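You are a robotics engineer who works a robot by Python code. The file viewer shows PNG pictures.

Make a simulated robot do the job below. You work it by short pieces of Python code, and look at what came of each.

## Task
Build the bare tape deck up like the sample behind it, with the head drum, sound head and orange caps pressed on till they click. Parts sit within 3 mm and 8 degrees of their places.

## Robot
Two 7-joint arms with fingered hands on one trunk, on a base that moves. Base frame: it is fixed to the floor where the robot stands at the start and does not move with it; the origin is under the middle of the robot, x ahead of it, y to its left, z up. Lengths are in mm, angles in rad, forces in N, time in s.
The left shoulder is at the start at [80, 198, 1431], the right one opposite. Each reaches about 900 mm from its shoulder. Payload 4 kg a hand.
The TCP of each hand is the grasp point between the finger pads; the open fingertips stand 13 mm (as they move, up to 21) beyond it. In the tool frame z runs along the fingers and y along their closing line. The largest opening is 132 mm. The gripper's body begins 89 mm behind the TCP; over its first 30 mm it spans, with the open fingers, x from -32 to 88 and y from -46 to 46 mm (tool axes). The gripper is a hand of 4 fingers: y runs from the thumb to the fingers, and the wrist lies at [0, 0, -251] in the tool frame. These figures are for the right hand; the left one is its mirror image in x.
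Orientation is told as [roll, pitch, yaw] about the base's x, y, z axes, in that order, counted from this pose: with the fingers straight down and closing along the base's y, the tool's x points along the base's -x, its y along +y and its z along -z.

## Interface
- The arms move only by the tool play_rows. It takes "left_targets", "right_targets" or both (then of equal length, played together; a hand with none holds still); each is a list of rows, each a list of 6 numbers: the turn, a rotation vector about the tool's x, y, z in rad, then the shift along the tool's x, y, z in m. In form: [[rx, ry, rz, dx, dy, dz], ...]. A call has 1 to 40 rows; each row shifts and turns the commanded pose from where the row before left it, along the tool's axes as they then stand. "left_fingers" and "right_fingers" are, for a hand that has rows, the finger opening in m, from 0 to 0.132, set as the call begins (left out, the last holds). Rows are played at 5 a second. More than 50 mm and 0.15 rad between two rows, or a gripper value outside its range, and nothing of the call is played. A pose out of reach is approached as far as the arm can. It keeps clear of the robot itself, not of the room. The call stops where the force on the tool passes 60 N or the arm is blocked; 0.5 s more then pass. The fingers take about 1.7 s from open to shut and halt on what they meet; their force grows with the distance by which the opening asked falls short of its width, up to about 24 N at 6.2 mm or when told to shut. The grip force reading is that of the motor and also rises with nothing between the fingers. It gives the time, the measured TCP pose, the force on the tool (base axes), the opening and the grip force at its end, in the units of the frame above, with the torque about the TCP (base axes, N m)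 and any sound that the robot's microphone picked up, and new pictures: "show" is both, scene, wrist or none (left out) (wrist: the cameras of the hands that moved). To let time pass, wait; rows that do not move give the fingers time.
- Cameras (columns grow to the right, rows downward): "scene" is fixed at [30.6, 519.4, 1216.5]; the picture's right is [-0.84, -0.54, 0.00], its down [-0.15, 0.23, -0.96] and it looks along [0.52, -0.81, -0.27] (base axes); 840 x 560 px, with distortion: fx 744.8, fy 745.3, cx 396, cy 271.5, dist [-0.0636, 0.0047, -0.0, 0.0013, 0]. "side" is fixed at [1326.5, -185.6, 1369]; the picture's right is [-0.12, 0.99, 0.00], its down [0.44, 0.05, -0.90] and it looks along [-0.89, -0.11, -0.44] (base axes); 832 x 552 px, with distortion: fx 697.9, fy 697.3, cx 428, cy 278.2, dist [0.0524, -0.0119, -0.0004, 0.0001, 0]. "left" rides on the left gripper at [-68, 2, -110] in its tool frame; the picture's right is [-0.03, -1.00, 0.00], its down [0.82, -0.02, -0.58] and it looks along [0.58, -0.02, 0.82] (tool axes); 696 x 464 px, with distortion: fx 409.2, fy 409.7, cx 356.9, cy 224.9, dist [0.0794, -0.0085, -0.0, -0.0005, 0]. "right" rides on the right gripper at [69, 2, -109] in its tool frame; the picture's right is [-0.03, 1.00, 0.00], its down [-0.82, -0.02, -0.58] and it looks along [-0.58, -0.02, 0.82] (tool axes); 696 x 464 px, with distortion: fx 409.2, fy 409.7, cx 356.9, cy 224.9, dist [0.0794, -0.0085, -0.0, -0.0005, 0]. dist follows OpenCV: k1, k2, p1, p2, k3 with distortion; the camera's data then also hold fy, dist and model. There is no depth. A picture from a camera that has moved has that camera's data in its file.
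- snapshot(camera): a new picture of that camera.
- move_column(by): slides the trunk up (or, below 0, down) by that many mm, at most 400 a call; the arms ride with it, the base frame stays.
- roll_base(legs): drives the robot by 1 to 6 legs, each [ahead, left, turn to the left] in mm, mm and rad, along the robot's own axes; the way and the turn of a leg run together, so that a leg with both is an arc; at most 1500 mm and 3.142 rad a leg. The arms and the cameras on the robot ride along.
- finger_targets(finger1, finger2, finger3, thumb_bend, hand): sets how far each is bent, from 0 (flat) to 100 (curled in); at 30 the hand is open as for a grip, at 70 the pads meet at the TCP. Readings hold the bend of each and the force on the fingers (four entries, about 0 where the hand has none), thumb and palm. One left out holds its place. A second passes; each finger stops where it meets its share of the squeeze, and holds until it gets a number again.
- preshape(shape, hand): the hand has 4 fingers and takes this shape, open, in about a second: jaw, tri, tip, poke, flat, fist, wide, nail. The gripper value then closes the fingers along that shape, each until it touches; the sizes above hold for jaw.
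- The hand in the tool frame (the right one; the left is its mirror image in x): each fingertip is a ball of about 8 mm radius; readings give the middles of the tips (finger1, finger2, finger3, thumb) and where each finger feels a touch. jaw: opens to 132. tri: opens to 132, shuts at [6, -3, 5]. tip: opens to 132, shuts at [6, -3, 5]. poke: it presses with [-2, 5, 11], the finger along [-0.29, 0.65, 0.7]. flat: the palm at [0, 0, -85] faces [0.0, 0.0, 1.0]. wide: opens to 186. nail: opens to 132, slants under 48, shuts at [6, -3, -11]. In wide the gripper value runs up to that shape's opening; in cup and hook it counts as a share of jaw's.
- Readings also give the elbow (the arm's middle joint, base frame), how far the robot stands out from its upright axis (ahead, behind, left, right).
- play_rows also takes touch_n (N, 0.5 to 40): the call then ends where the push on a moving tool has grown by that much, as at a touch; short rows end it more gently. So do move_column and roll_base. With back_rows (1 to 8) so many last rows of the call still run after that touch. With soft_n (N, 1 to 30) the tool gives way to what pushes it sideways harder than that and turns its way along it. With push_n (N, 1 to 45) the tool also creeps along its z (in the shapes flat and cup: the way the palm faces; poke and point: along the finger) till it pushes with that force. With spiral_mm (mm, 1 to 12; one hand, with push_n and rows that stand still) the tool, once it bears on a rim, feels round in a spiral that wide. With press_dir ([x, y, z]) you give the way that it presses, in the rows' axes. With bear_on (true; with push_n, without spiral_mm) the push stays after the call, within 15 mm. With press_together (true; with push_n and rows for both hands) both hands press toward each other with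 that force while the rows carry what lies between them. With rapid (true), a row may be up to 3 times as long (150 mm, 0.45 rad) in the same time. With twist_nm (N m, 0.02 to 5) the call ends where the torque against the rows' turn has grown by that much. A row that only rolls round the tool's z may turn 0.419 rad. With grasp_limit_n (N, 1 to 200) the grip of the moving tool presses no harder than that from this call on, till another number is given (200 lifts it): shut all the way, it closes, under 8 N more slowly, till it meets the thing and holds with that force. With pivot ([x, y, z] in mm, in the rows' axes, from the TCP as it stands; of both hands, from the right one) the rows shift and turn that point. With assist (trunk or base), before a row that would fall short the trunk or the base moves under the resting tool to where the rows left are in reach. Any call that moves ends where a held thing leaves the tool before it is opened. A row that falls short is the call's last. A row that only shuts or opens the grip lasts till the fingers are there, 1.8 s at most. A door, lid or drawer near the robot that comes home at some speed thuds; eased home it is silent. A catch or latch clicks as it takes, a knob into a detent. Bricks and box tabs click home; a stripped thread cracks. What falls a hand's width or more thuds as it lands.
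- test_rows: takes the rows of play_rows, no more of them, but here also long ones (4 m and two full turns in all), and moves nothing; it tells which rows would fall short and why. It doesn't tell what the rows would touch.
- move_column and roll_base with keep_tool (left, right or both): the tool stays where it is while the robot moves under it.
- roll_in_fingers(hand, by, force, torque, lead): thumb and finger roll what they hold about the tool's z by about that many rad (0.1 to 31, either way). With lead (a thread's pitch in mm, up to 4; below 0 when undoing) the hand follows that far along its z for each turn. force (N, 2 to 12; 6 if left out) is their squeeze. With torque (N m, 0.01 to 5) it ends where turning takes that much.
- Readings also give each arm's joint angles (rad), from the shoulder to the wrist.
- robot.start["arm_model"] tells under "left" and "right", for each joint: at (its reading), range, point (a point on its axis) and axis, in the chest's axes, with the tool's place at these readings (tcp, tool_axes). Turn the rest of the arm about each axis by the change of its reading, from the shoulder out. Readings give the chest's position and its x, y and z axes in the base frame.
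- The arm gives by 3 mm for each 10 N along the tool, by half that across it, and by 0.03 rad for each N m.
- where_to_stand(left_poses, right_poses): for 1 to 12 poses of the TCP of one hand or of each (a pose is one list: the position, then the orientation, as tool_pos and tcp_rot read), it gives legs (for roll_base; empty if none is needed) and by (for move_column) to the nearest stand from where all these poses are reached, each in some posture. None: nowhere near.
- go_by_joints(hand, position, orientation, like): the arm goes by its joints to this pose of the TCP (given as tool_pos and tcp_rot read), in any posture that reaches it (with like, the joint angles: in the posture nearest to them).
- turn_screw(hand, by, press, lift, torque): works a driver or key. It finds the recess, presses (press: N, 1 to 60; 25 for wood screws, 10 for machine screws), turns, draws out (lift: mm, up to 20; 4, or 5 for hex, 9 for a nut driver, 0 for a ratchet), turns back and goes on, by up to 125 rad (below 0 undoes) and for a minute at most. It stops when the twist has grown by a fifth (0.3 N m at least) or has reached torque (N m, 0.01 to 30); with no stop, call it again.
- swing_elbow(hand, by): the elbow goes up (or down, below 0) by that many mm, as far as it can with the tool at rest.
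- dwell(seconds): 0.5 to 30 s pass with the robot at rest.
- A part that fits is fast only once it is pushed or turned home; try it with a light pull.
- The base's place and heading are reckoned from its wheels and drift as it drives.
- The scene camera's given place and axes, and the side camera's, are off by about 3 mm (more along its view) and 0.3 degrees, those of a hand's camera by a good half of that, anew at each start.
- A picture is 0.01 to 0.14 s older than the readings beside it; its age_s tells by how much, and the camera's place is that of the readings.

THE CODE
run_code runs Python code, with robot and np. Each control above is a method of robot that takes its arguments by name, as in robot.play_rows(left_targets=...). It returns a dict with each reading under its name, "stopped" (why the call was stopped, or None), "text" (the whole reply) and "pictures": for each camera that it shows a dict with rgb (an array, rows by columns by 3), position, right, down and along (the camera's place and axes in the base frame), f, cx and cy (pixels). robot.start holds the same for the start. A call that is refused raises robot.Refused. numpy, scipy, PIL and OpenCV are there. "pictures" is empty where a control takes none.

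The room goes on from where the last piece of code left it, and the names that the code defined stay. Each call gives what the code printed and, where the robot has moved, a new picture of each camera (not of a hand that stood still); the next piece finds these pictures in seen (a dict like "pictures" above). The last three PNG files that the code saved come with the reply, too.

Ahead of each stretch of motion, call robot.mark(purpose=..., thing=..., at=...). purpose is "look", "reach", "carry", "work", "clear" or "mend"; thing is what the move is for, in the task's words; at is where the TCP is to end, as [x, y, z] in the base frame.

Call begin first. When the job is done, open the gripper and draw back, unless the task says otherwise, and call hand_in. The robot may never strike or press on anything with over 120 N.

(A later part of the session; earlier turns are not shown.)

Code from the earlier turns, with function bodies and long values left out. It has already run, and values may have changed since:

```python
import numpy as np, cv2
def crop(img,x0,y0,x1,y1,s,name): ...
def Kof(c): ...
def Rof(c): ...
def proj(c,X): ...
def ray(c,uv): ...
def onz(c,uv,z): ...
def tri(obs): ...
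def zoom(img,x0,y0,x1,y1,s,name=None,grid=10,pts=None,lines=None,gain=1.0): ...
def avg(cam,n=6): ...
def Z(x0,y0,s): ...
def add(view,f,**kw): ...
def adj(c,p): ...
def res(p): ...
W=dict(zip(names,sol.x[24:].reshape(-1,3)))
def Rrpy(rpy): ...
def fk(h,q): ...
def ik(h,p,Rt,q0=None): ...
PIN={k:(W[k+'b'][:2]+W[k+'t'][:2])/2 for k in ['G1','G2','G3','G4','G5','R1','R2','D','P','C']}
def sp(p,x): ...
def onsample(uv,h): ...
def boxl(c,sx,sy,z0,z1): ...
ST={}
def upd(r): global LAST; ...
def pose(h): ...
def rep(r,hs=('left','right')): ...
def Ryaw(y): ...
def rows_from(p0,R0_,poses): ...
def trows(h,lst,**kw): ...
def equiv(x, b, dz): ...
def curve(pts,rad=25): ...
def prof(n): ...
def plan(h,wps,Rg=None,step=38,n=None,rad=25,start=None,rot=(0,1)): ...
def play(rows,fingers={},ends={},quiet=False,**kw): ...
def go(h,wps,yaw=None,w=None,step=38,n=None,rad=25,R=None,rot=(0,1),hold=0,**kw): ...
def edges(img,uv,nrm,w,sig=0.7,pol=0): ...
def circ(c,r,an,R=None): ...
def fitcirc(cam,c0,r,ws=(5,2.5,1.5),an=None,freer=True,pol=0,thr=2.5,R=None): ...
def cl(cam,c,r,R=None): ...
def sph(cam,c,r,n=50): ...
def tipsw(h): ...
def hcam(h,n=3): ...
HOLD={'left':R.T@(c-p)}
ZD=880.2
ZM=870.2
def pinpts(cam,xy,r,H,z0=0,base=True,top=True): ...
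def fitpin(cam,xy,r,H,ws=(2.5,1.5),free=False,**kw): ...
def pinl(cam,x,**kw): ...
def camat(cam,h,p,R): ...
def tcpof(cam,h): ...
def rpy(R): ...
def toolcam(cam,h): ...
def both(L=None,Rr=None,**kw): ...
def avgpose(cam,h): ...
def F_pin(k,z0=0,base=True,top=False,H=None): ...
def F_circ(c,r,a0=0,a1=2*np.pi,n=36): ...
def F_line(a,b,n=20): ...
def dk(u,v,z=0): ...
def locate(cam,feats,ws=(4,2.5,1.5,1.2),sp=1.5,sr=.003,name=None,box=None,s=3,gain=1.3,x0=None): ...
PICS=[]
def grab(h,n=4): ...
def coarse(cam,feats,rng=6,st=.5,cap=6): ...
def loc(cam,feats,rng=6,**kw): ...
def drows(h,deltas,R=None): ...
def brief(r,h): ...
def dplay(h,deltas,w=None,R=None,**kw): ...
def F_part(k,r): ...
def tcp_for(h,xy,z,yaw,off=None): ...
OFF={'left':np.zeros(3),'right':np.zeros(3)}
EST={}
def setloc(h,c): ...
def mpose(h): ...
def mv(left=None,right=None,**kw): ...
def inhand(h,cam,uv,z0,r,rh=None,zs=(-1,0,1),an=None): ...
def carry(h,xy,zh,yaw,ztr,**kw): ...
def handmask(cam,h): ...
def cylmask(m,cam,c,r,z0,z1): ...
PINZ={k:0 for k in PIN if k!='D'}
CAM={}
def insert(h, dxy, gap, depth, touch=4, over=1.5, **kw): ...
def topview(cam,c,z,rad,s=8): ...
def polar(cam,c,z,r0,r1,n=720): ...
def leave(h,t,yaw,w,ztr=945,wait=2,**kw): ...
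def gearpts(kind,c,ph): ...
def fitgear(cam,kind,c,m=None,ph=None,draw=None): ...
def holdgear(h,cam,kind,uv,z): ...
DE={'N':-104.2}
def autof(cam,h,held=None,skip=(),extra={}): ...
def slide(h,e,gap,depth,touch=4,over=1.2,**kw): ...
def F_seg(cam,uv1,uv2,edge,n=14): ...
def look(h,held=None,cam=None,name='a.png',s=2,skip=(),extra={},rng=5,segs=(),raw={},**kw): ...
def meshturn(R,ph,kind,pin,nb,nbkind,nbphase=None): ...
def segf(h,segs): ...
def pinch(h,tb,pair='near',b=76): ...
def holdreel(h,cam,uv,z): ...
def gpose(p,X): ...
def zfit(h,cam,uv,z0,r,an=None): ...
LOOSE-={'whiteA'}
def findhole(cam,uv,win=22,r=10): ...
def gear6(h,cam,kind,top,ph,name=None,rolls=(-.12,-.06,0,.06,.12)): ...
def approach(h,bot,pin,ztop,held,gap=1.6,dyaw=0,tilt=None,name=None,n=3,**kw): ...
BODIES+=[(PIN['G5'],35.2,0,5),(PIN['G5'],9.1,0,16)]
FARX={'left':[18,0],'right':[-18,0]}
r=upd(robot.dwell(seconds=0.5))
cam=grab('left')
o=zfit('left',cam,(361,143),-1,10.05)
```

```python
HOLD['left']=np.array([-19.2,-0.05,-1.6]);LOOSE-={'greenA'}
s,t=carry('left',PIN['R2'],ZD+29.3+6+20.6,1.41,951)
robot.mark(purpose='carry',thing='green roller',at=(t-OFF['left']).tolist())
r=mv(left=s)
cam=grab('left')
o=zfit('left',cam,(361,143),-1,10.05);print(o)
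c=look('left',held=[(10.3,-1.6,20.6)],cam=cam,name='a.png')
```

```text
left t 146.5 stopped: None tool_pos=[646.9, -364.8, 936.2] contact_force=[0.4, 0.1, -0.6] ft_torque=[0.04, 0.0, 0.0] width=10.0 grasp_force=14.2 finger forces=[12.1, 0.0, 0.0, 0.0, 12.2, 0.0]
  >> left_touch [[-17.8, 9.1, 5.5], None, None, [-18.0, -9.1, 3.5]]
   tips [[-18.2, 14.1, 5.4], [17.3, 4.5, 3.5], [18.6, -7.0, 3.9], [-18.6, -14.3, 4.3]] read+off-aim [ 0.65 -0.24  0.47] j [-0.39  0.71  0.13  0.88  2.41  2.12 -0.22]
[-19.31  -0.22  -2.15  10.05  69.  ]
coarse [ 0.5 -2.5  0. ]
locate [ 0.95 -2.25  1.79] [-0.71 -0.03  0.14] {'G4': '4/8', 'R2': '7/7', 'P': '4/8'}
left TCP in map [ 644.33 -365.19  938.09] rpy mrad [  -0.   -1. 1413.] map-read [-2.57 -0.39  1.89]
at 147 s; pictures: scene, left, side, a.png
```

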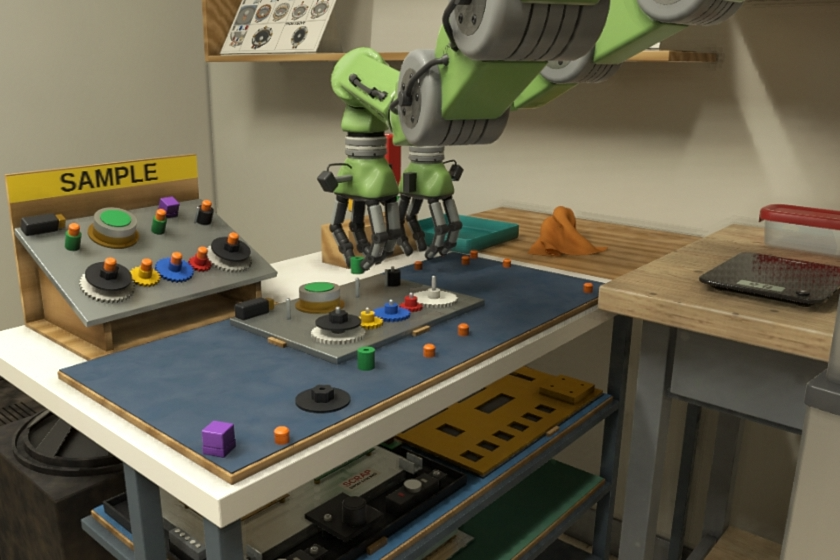

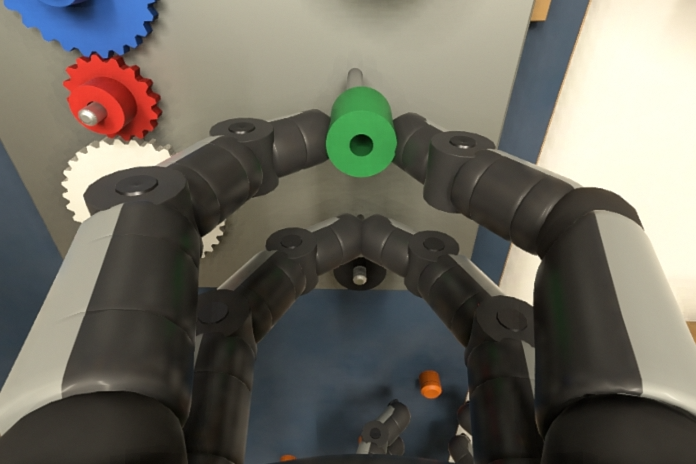

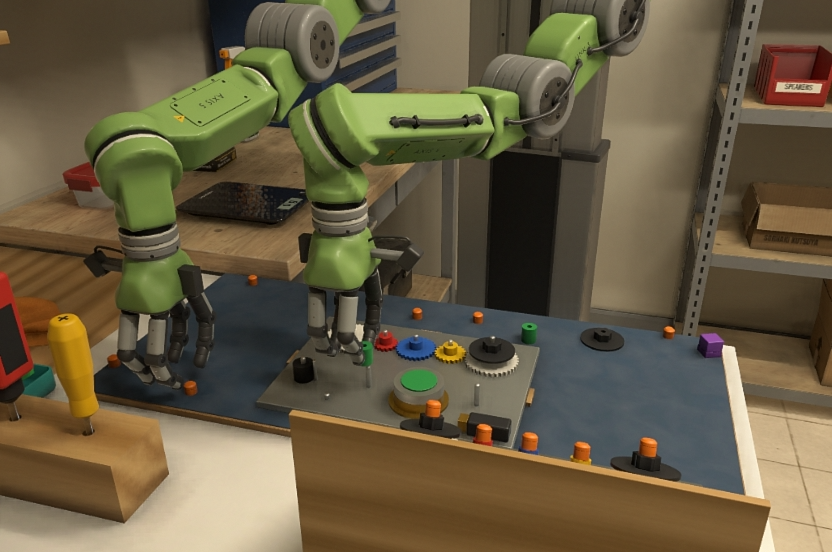

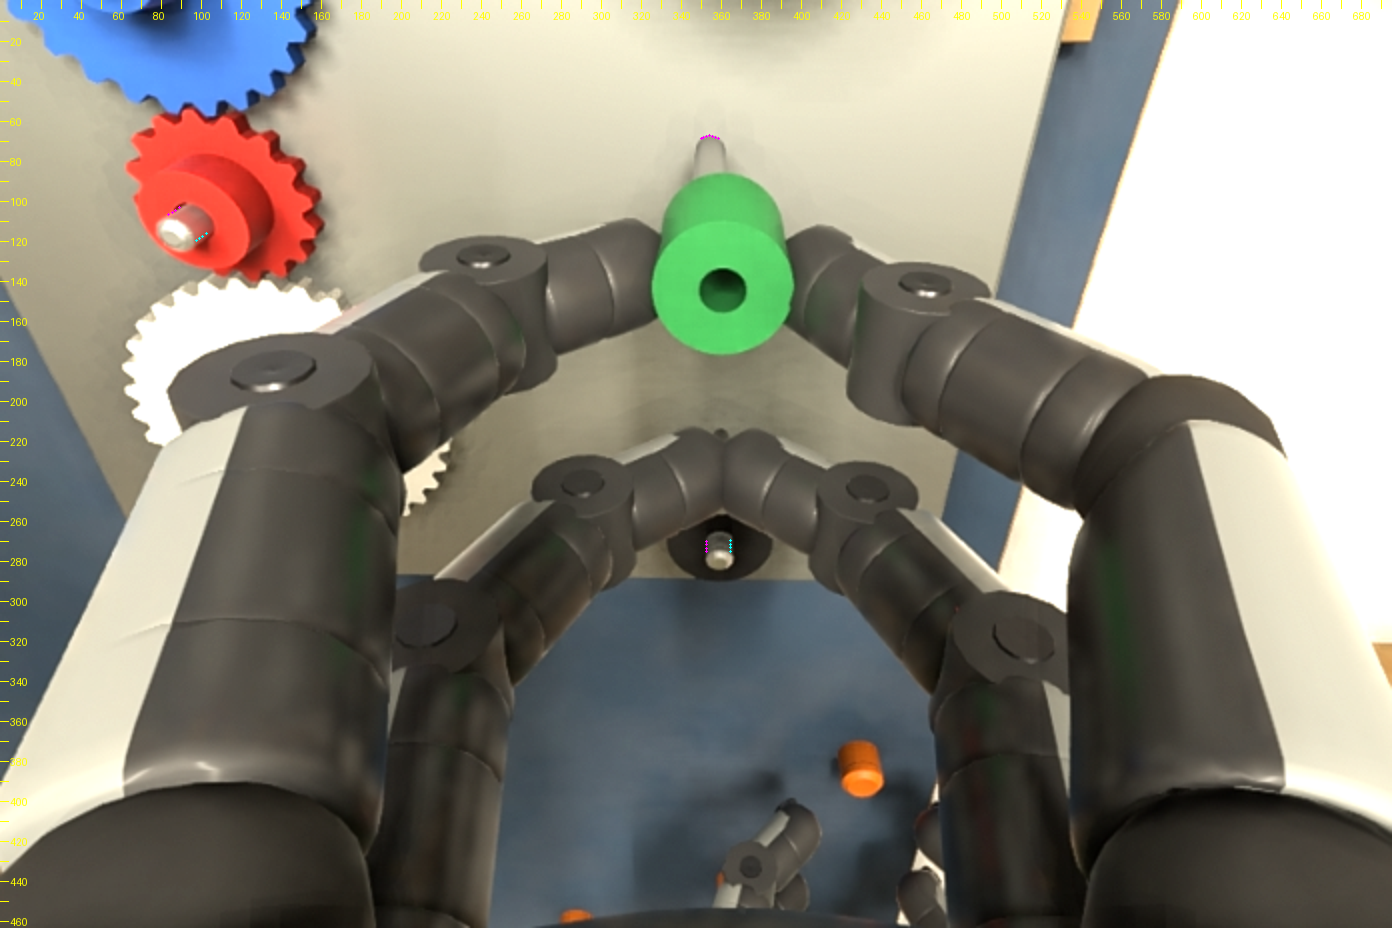

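```python
print(DE)
c=CAM['left']
for k,uv in dict(F1=(527,40),F2=(497,150),R1=(230,287),R2=(450,289)).items():
    p=onz(c,uv,ZD);print(k,p)
```

```text
{'N': -104.2}
F1 [ 711.45 -340.16  880.2 ]
F2 [ 703.88 -383.65  880.2 ]
R1 [ 561.75 -448.08  880.2 ]
R2 [ 683.38 -466.1   880.2 ]
at 147 s; pictures: none, as the robot has not moved
```

```python
HOLD['left']=np.array([-19.3,-0.2,-2.0])
cam=PICS[-1][2]
raw={'hubG4':F_circ(np.r_[PIN['G4'],ZD+16.05],9.05,n=30),'rP':F_circ(np.r_[PIN['P'],ZD+22.2],12.4,a0=-1.57-.158-1.2,a1=-1.57-.158+1.2,n=16)}
c=look('left',held=[(10.3,0,22.2)],cam=cam,name='a.png',segs=[((532,10),(503,135),'F'),((200,287),(242,287),'R'),((310,288),(410,289),'R')],raw=raw)
p,R=EST['left'];print('bottom',p+R@(HOLD['left']+[0,0,22.2]),PIN['R2'])
tc=toolcam(cam,'left')
print(fitcirc(tc,HOLD['left']+[0,0,22.2],10.05,ws=(3,2,1.5),an=np.pi+np.linspace(-1.1,1.1,30),freer=False))
```

```text
coarse [0.  0.5 0. ]
locate [-0.12  0.57 -1.34] [-1.04  2.    1.06] {'G4': '2/8', 'R2': '8/17', 'P': '4/8', 'eR': '5/5', 's0F': '6/14', 's1R': '7/14', 's2R': '10/14', 'hubG4': '26/30', 'rP': '16/16'}
left TCP in map [ 643.94 -365.13  936.51] rpy mrad [   2.   -0. 1414.] map-read [-2.96 -0.33  0.31]
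bottom [ 647.12 -346.08  916.32] [ 645.97 -343.3 ]
(array([-18.81,  -0.33,  20.2 ]), 10.05, 30, 30)
at 147 s; pictures: a.png
```

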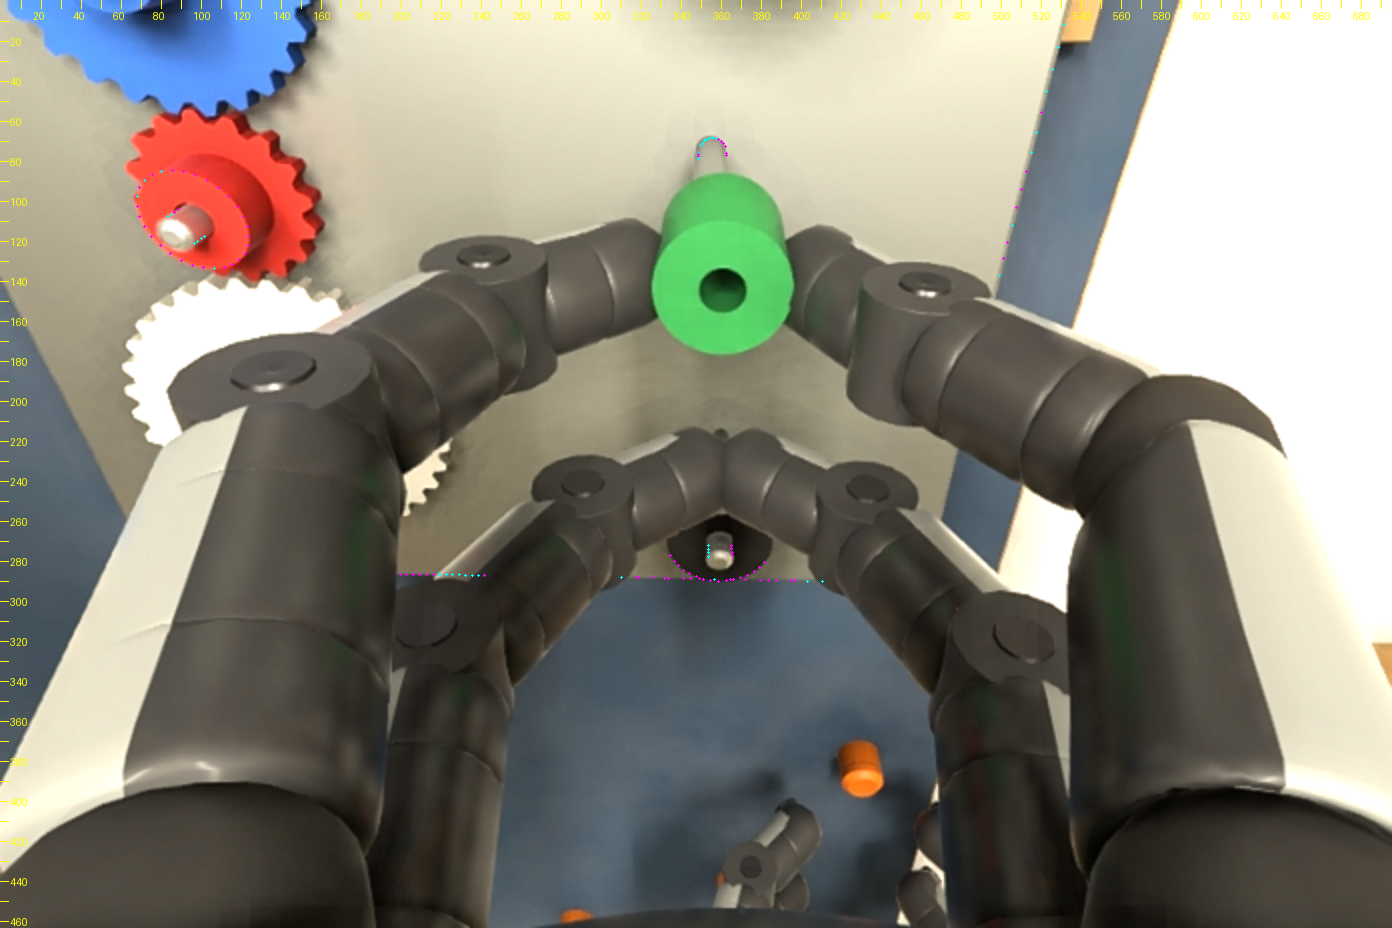

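```python
bot=np.array([-18.9,-0.3,20.2])
robot.mark(purpose='carry',thing='green roller',at=(tcp_for('left',PIN['R2'],ZD+20.2,1.41,bot)-OFF['left']).tolist())
def segs_auto(cam,lst):
    return [(proj(cam,dk(*a)),proj(cam,dk(*b)),e) for a,b,e in lst]
e,gap=approach('left',bot,PIN['R2'],ZD+29.3,[(10.3,0,22.2)],gap=2.0,name='a.png',segs=[((534,10),(507,125),'F'),((203,287),(240,287),'R'),((310,288),(410,289),'R')],raw=raw)
```

```text
left t 147.5 stopped: None tool_pos=[645.2, -360.7, 931.2] contact_force=[0.6, -0.8, -0.6] ft_torque=[-0.01, -0.02, -0.02] width=10.0 grasp_force=13.8 finger forces=[12.0, 0.0, 0.1, 0.0, 12.1, 0.0]
  >> left_touch [[-18.3, 8.8, 5.5], None, None, [-17.6, -9.2, 3.8]]
   tips [[-18.2, 14.1, 5.4], [17.3, 4.5, 3.5], [18.6, -7.0, 3.9], [-18.6, -14.3, 4.3]] read+off-aim [-0.51  0.91 -0.18] j [-0.39  0.68  0.13  0.9   2.41  2.12 -0.22]
coarse [0.5 0.  0. ]
locate [ 0.59  0.71 -0.12] [-2.63  1.9   1.95] {'G4': '4/8', 'P': '3/8', 'eR': '4/5', 's0F': '13/14', 's1R': '1/14', 's2R': '7/14', 'hubG4': '28/30', 'rP': '16/16'}
left TCP in map [ 641.87 -360.36  931.21] rpy mrad [   2.    1. 1414.] map-read [-3.33  0.34  0.01]
left to correct [ 0.89 -1.55] gap 1.5
at 148 s; pictures: scene, left, side, a.png
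```

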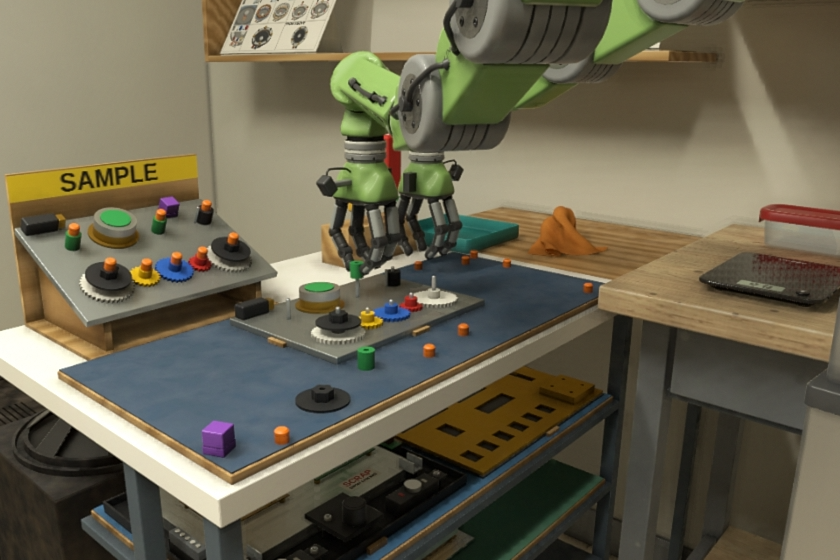

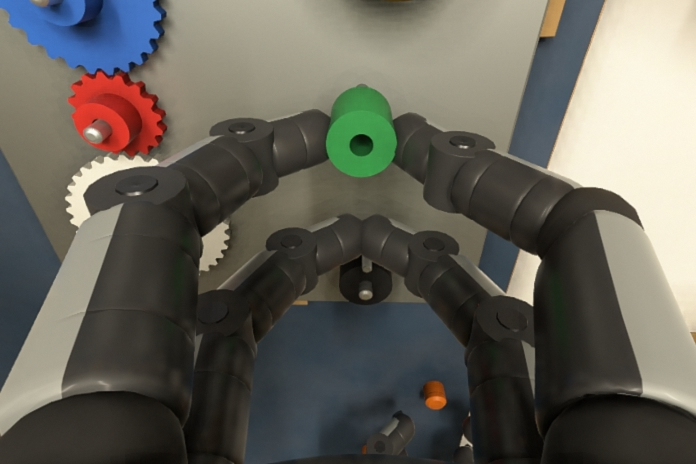

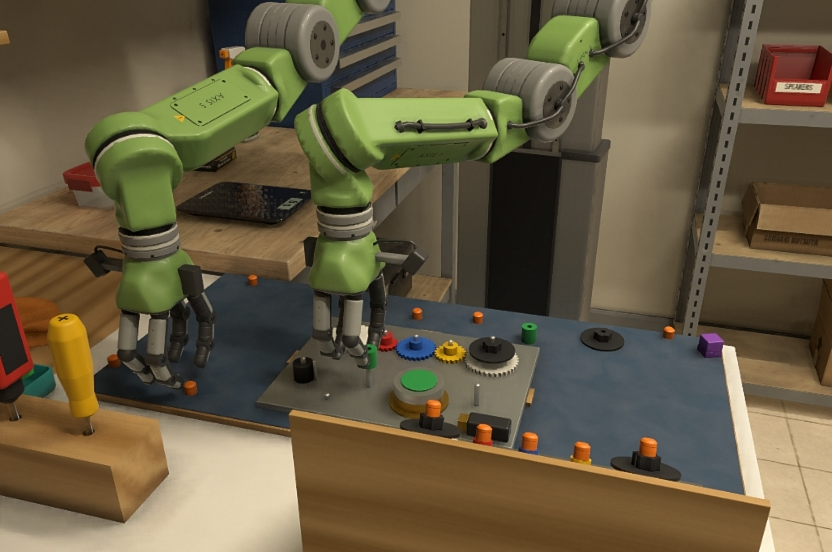

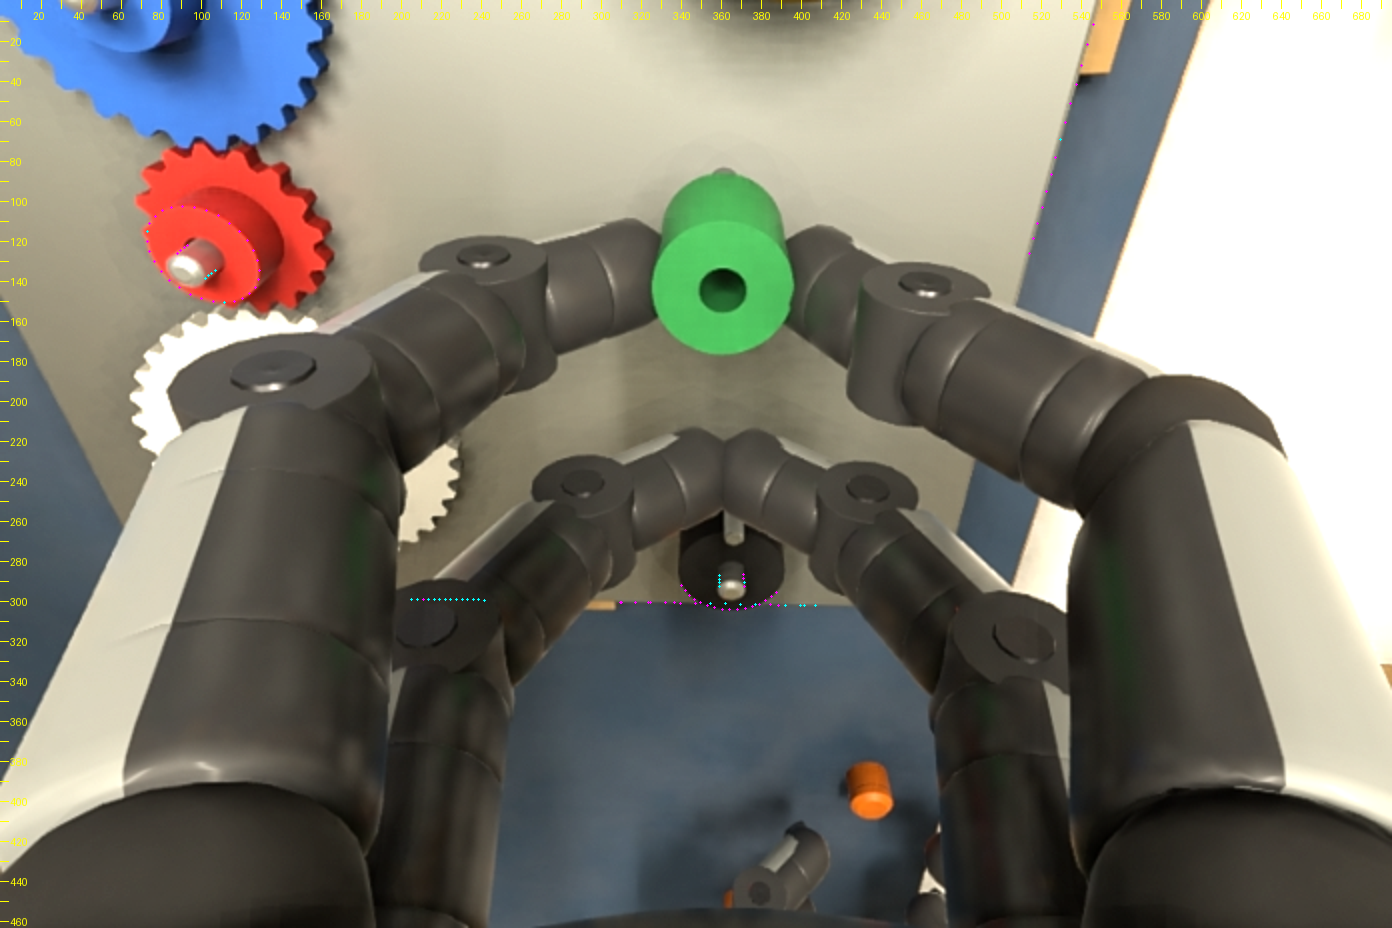

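```python
c=CAM['left'];q=onz(c,(361.7,83.3),ZD);print(q, q[:2]-PIN['R2'])
r=slide('left',e*np.array([.6,.7]),gap,29.3)
```

```text
[ 645.92 -340.14  880.2 ] [-0.05  3.15]
t 150.2 stopped: None tool_pos=[645.0, -361.7, 899.9] contact_force=[0.3, -0.2, 1.3] ft_torque=[0.03, 0.01, 0.01] width=10.1 grasp_force=13.8 finger forces=[12.3, 0.0, 0.1, 0.1, 12.8, 0.0]
  >> left_touch [[-17.9, 9.2, 5.6], None, None, [-18.0, -9.0, 3.8]]
went down 31.3 of 30.8 rows 12
at 150 s; pictures: scene, left, side
```

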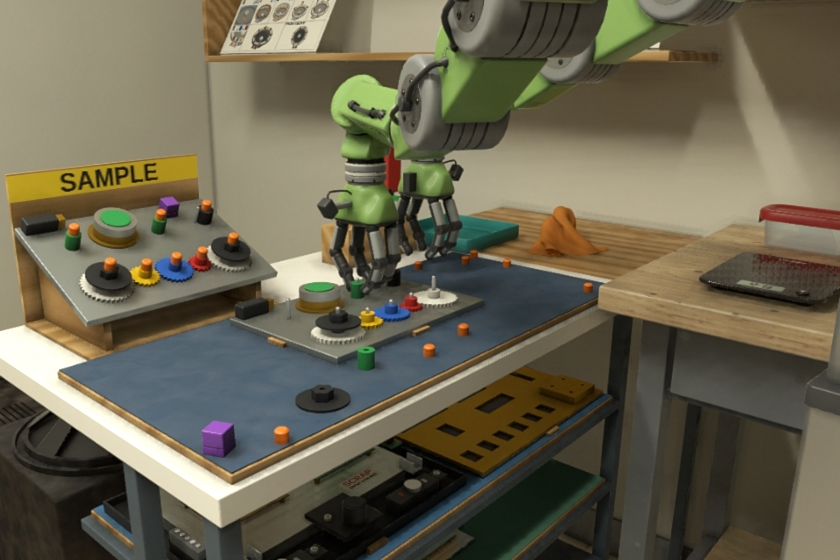

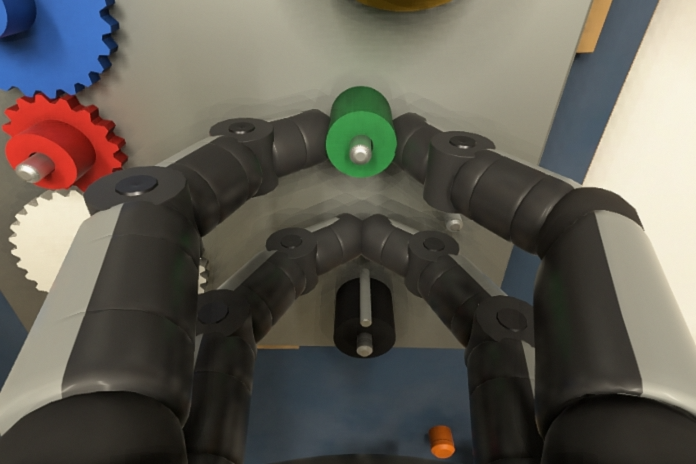

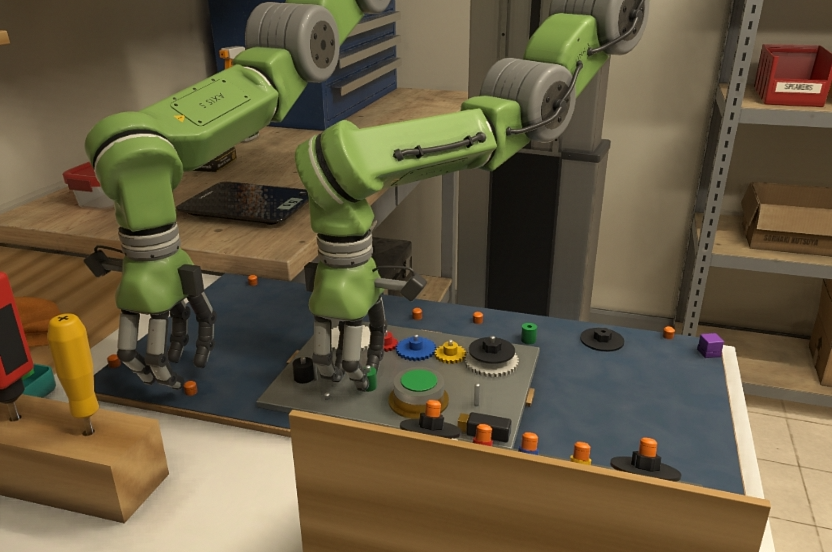

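```python
PINZ['R2']=22.3;BODIES.append((PIN['R2'],10.1,0,22.3))
camR=grab('right')
zoom(camR['rgb'],0,0,696,464,2,'a.png',gain=1.2)
zoom(camR['rgb'],300,150,400,260,8,'b.png',gain=1.2)
print(ST['right_fingertips'],ST['right_bend'],pose('right')[0],EST['right'][0],ST['right_joint angles'])
```

```text
[[17.9, 22.9, 5.0], [-18.0, 23.5, 5.1], [-18.4, -23.6, 4.6], [19.3, -23.0, 5.3]] [61.0, 61.0, 61.0, 61.0] [ 666.6 -572.3  906.7] [ 665.23 -574.25  906.  ] [0.026, 1.056, -0.136, 0.51, 2.616, 1.714, -0.661]
at 150 s; pictures: a.png, b.png
```

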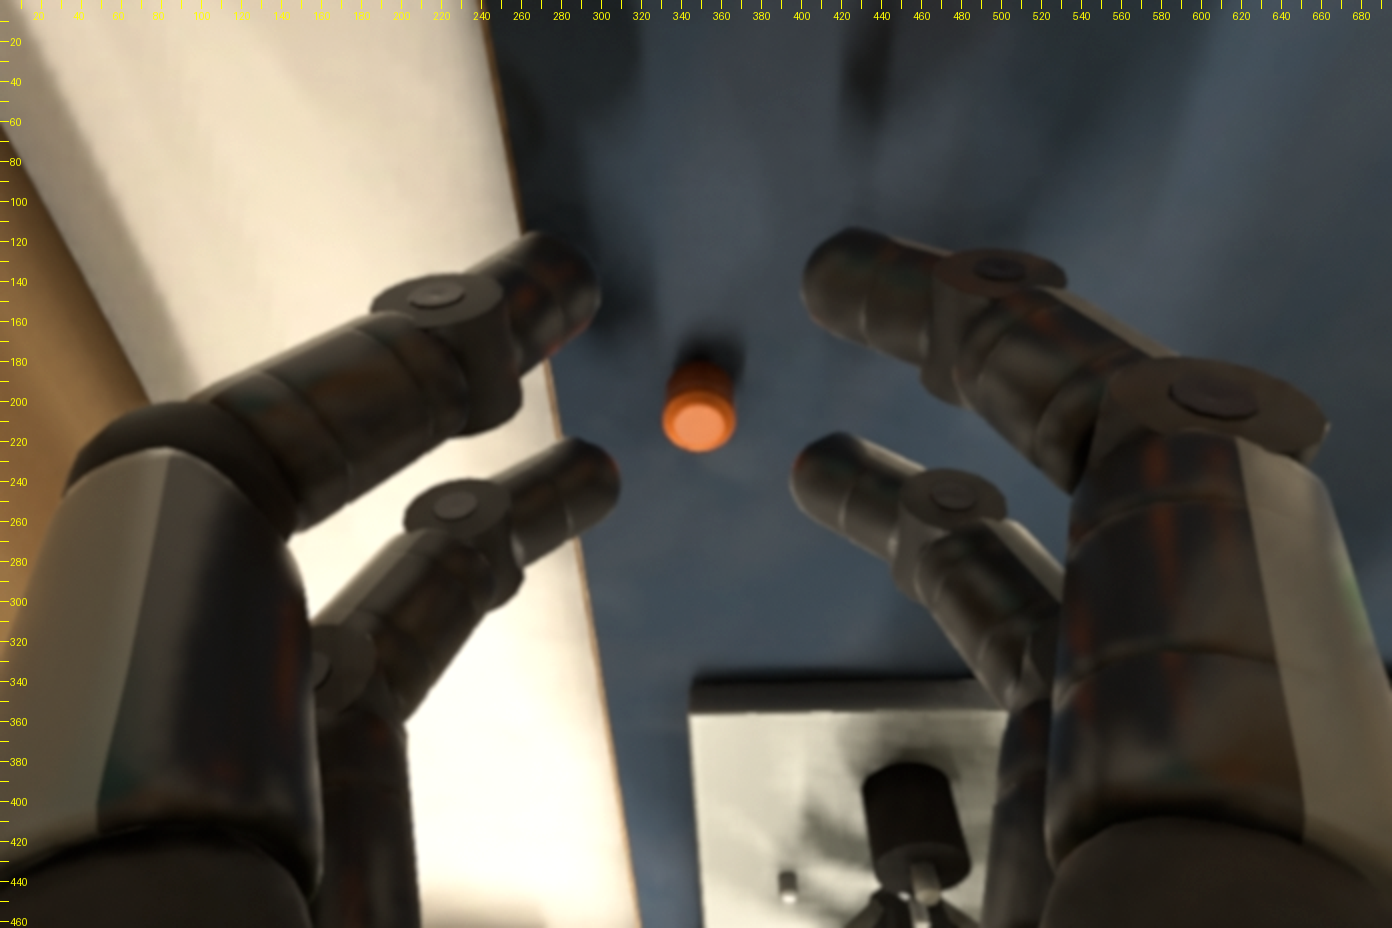

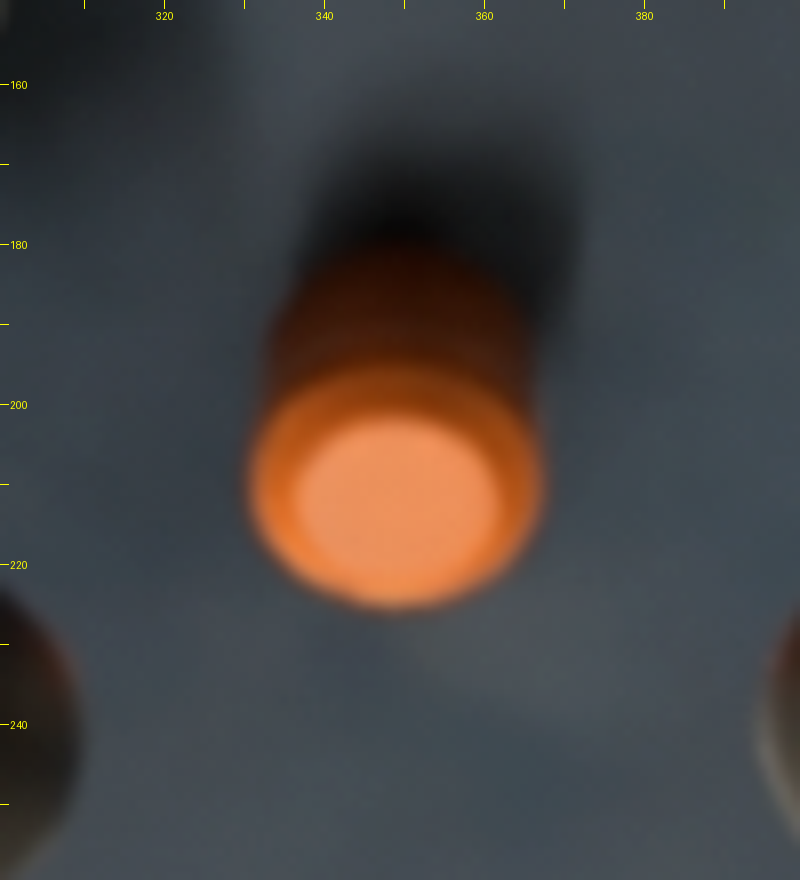

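```python
EST.pop('right',None)
cR=look('right',cam=camR,name='a.png',segs=[((350,356),(495,354),'R'),((345,362),(351,455),'F')],raw={'S':F_pin('S',0)},skip=('R2','C'))
t0=onz(cR,(349.3,212.3),883.)
for z in(882.2,883.2):
    a=fitcirc(cR,onz(cR,(349.3,212.3),z),4.8,ws=(2,1.5,1.2),an=np.pi/2-.158+np.pi+np.linspace(-2.2,2.2,40));print('top',a)
for z in(880,881,882):
    b=fitcirc(cR,np.r_[a[0][:2],z],6.9,ws=(2,1.5,1.2));print('shoulder',b)
b=fitcirc(cR,np.r_[a[0][:2],ZM],6.9,ws=(2,1.5,1.2),an=np.pi/2-.158+np.pi+np.linspace(-1.2,1.2,24),freer=False,thr=1);print('base',b)
an=np.linspace(0,6.29,50)
zoom(camR['rgb'],320,165,380,235,12,'b.png',gain=1.8,lines=[proj(cR,circ(a[0],a[1],an)),proj(cR,circ(np.r_[a[0][:2],881.2],6.9,an)),proj(cR,circ(np.r_[a[0][:2],ZM],6.9,an))])
```

```text
coarse [-1.  0.  0.]
locate [-1.19  1.64 -0.97] [-1.04  0.43 -0.19] {'P': '4/6', 'S': '8/21', 'eR': '8/9', 'eF': '9/9', 's0R': '13/14', 's1F': '14/14'}
right TCP in map [ 663.55 -572.7   905.73] rpy mrad [   2.    1. 1406.] map-read [-3.05 -0.4  -0.97]
top (array([ 668.05, -555.23,  882.2 ]), np.float64(4.79812069034643), 40, 40)
top (array([ 667.9 , -555.88,  883.2 ]), np.float64(4.7618060160196745), 40, 40)
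shoulder (array([ 668.26, -554.7 ,  880.  ]), np.float64(7.045303490661724), 72, 72)
shoulder (array([ 668.11, -555.34,  881.  ]), np.float64(6.992848894722343), 72, 72)
shoulder (array([ 667.97, -555.98,  882.  ]), np.float64(6.94040032315694), 72, 72)
base (array([ 668.04, -555.67,  870.2 ]), 6.9, 21, 24)
at 150 s; pictures: a.png, b.png
```

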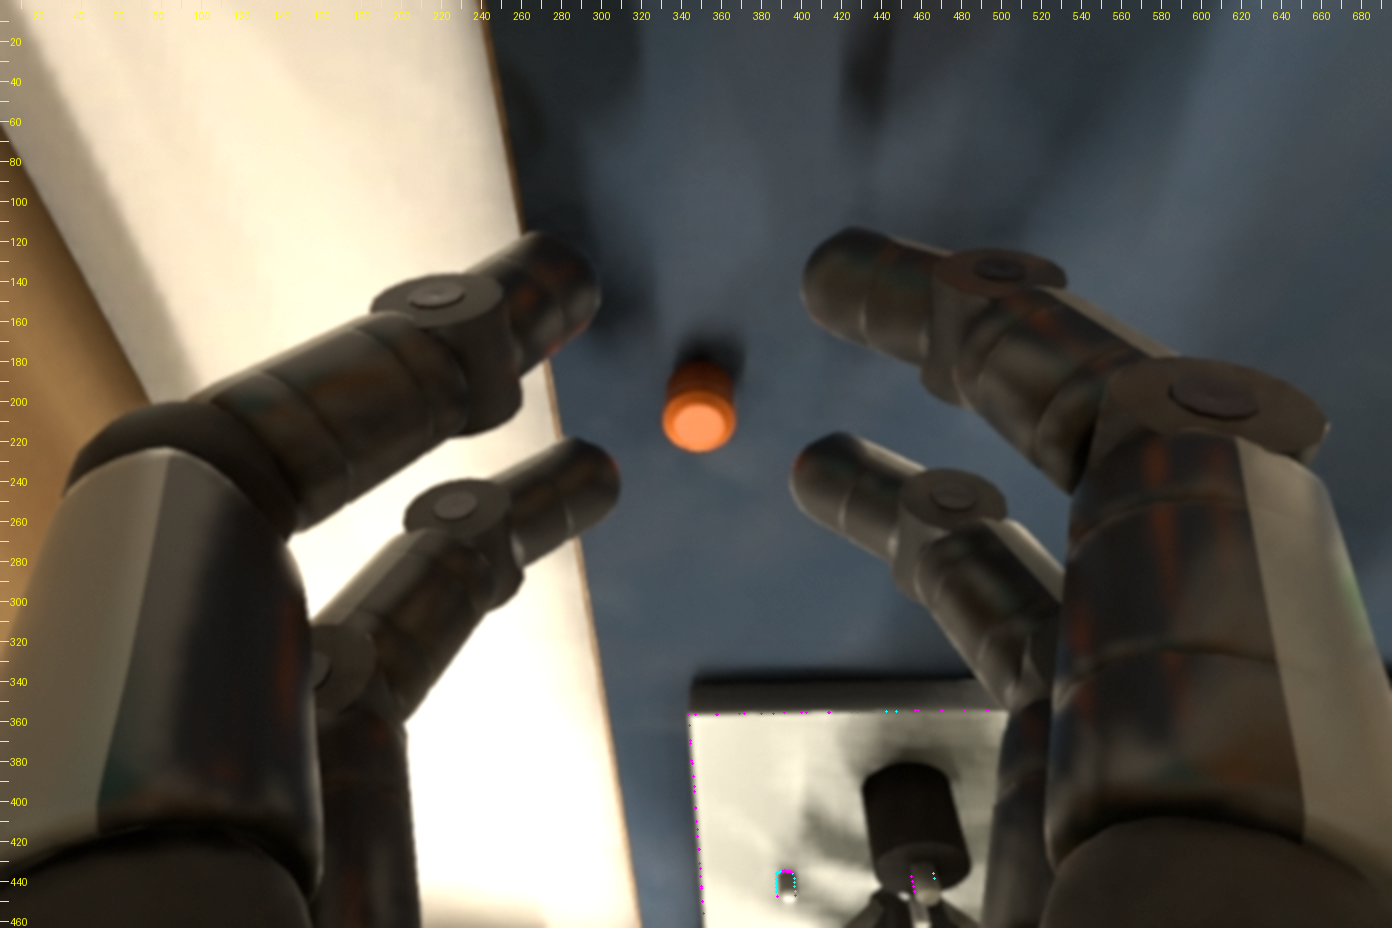

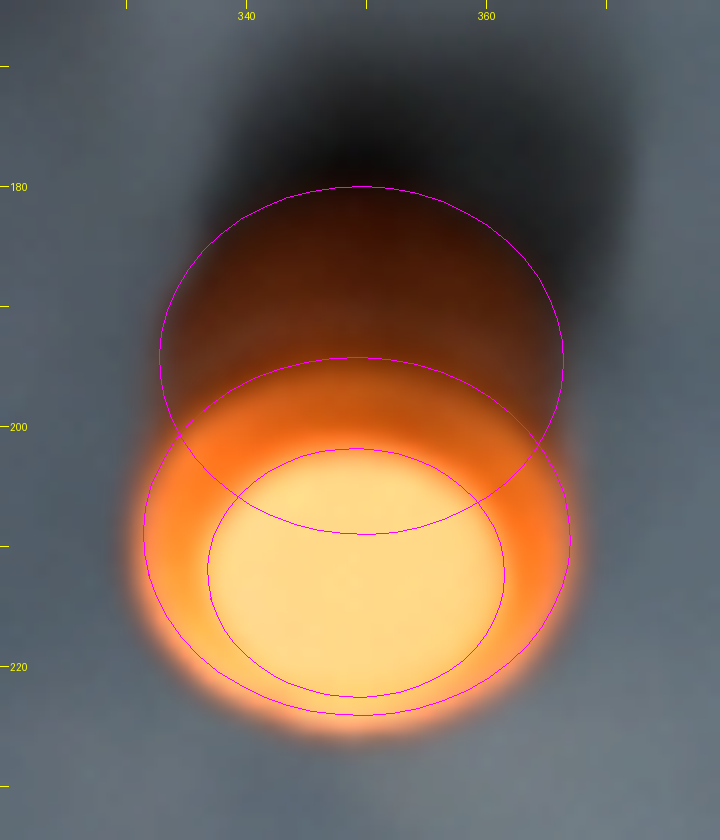

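```python
W['cap8']=np.array([668.0,-555.7,882.9])
tl=tcp_for('left',W['reelB'],908,1.61,FARX['left'])
tr=tcp_for('right',W['cap8'],886.2,1.41,FARX['right'])
robot.mark(purpose='reach',thing='orange cap (right hand); reel (left hand)',at=(tr-OFF['right']).tolist())
r=mv(left=leave('left',tl,1.61,36,ztr=946),right=dict(wps=[tr],yaw=1.41,n=7,wait=2))
camR=grab('right');camL=grab('left')
zoom(camR['rgb'],250,150,470,320,5,'b.png',gain=1.4)
cL=look('left',cam=camL,name='a.png')
```

```text
left t 154.2 stopped: None tool_pos=[573.3, -209.4, 945.6] contact_force=[0.4, 0.6, 1.2] ft_torque=[-0.01, 0.01, 0.02] width=37.4 grasp_force=0.1 finger forces=[0.0, 0.0, 0.0, 0.0, 0.0, 0.0]
   tips [[-17.8, 25.5, 5.6], [17.4, 26.1, 5.3], [18.2, -25.4, 5.3], [-18.0, -26.2, 5.1]] read+off-aim [  86.31 -175.45   37.61] j [-0.21  0.01  0.59  1.39  2.04  2.64 -0.68]
right t 154.2 stopped: None tool_pos=[666.5, -570.5, 889.6] contact_force=[0.8, -0.8, -0.4] ft_torque=[-0.02, -0.03, 0.0] width=29.5 grasp_force=0.2 finger forces=[0.0, 0.0, 0.1, 0.1, 0.1, 0.0]
  >> right hand out of reach, approached as far as the arm can row 9 (row 9: the arm is stretched; short by 3.0 mm and 0.0 rad)
   tips [[17.9, 22.9, 5.0], [-18.0, 23.5, 5.1], [-18.4, -23.6, 4.6], [19.3, -23.0, 5.3]] read+off-aim [-1.67  2.57  2.43] j [ 0.03  1.2  -0.22  0.29  2.71  1.49 -0.58]
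coarse [0.5 0.  0. ]
locate [1.   0.28 1.24] [-0.14  1.43 -2.31] {'G1': '4/8', 'G2': '2/8', 'G3': '8/8', 'G4': '4/8', 'G5': '24/32', 'R1': '49/57', 'P': '5/8', 'C': '44/47', 'eR': '18/21', 'eN': '12/14'}
left TCP in map [ 570.8  -208.6   946.18] rpy mrad [   6.    1. 1504.] map-read [-2.5   0.8   0.58]
at 154 s; pictures: scene, right, left, side, b.png, a.png
```

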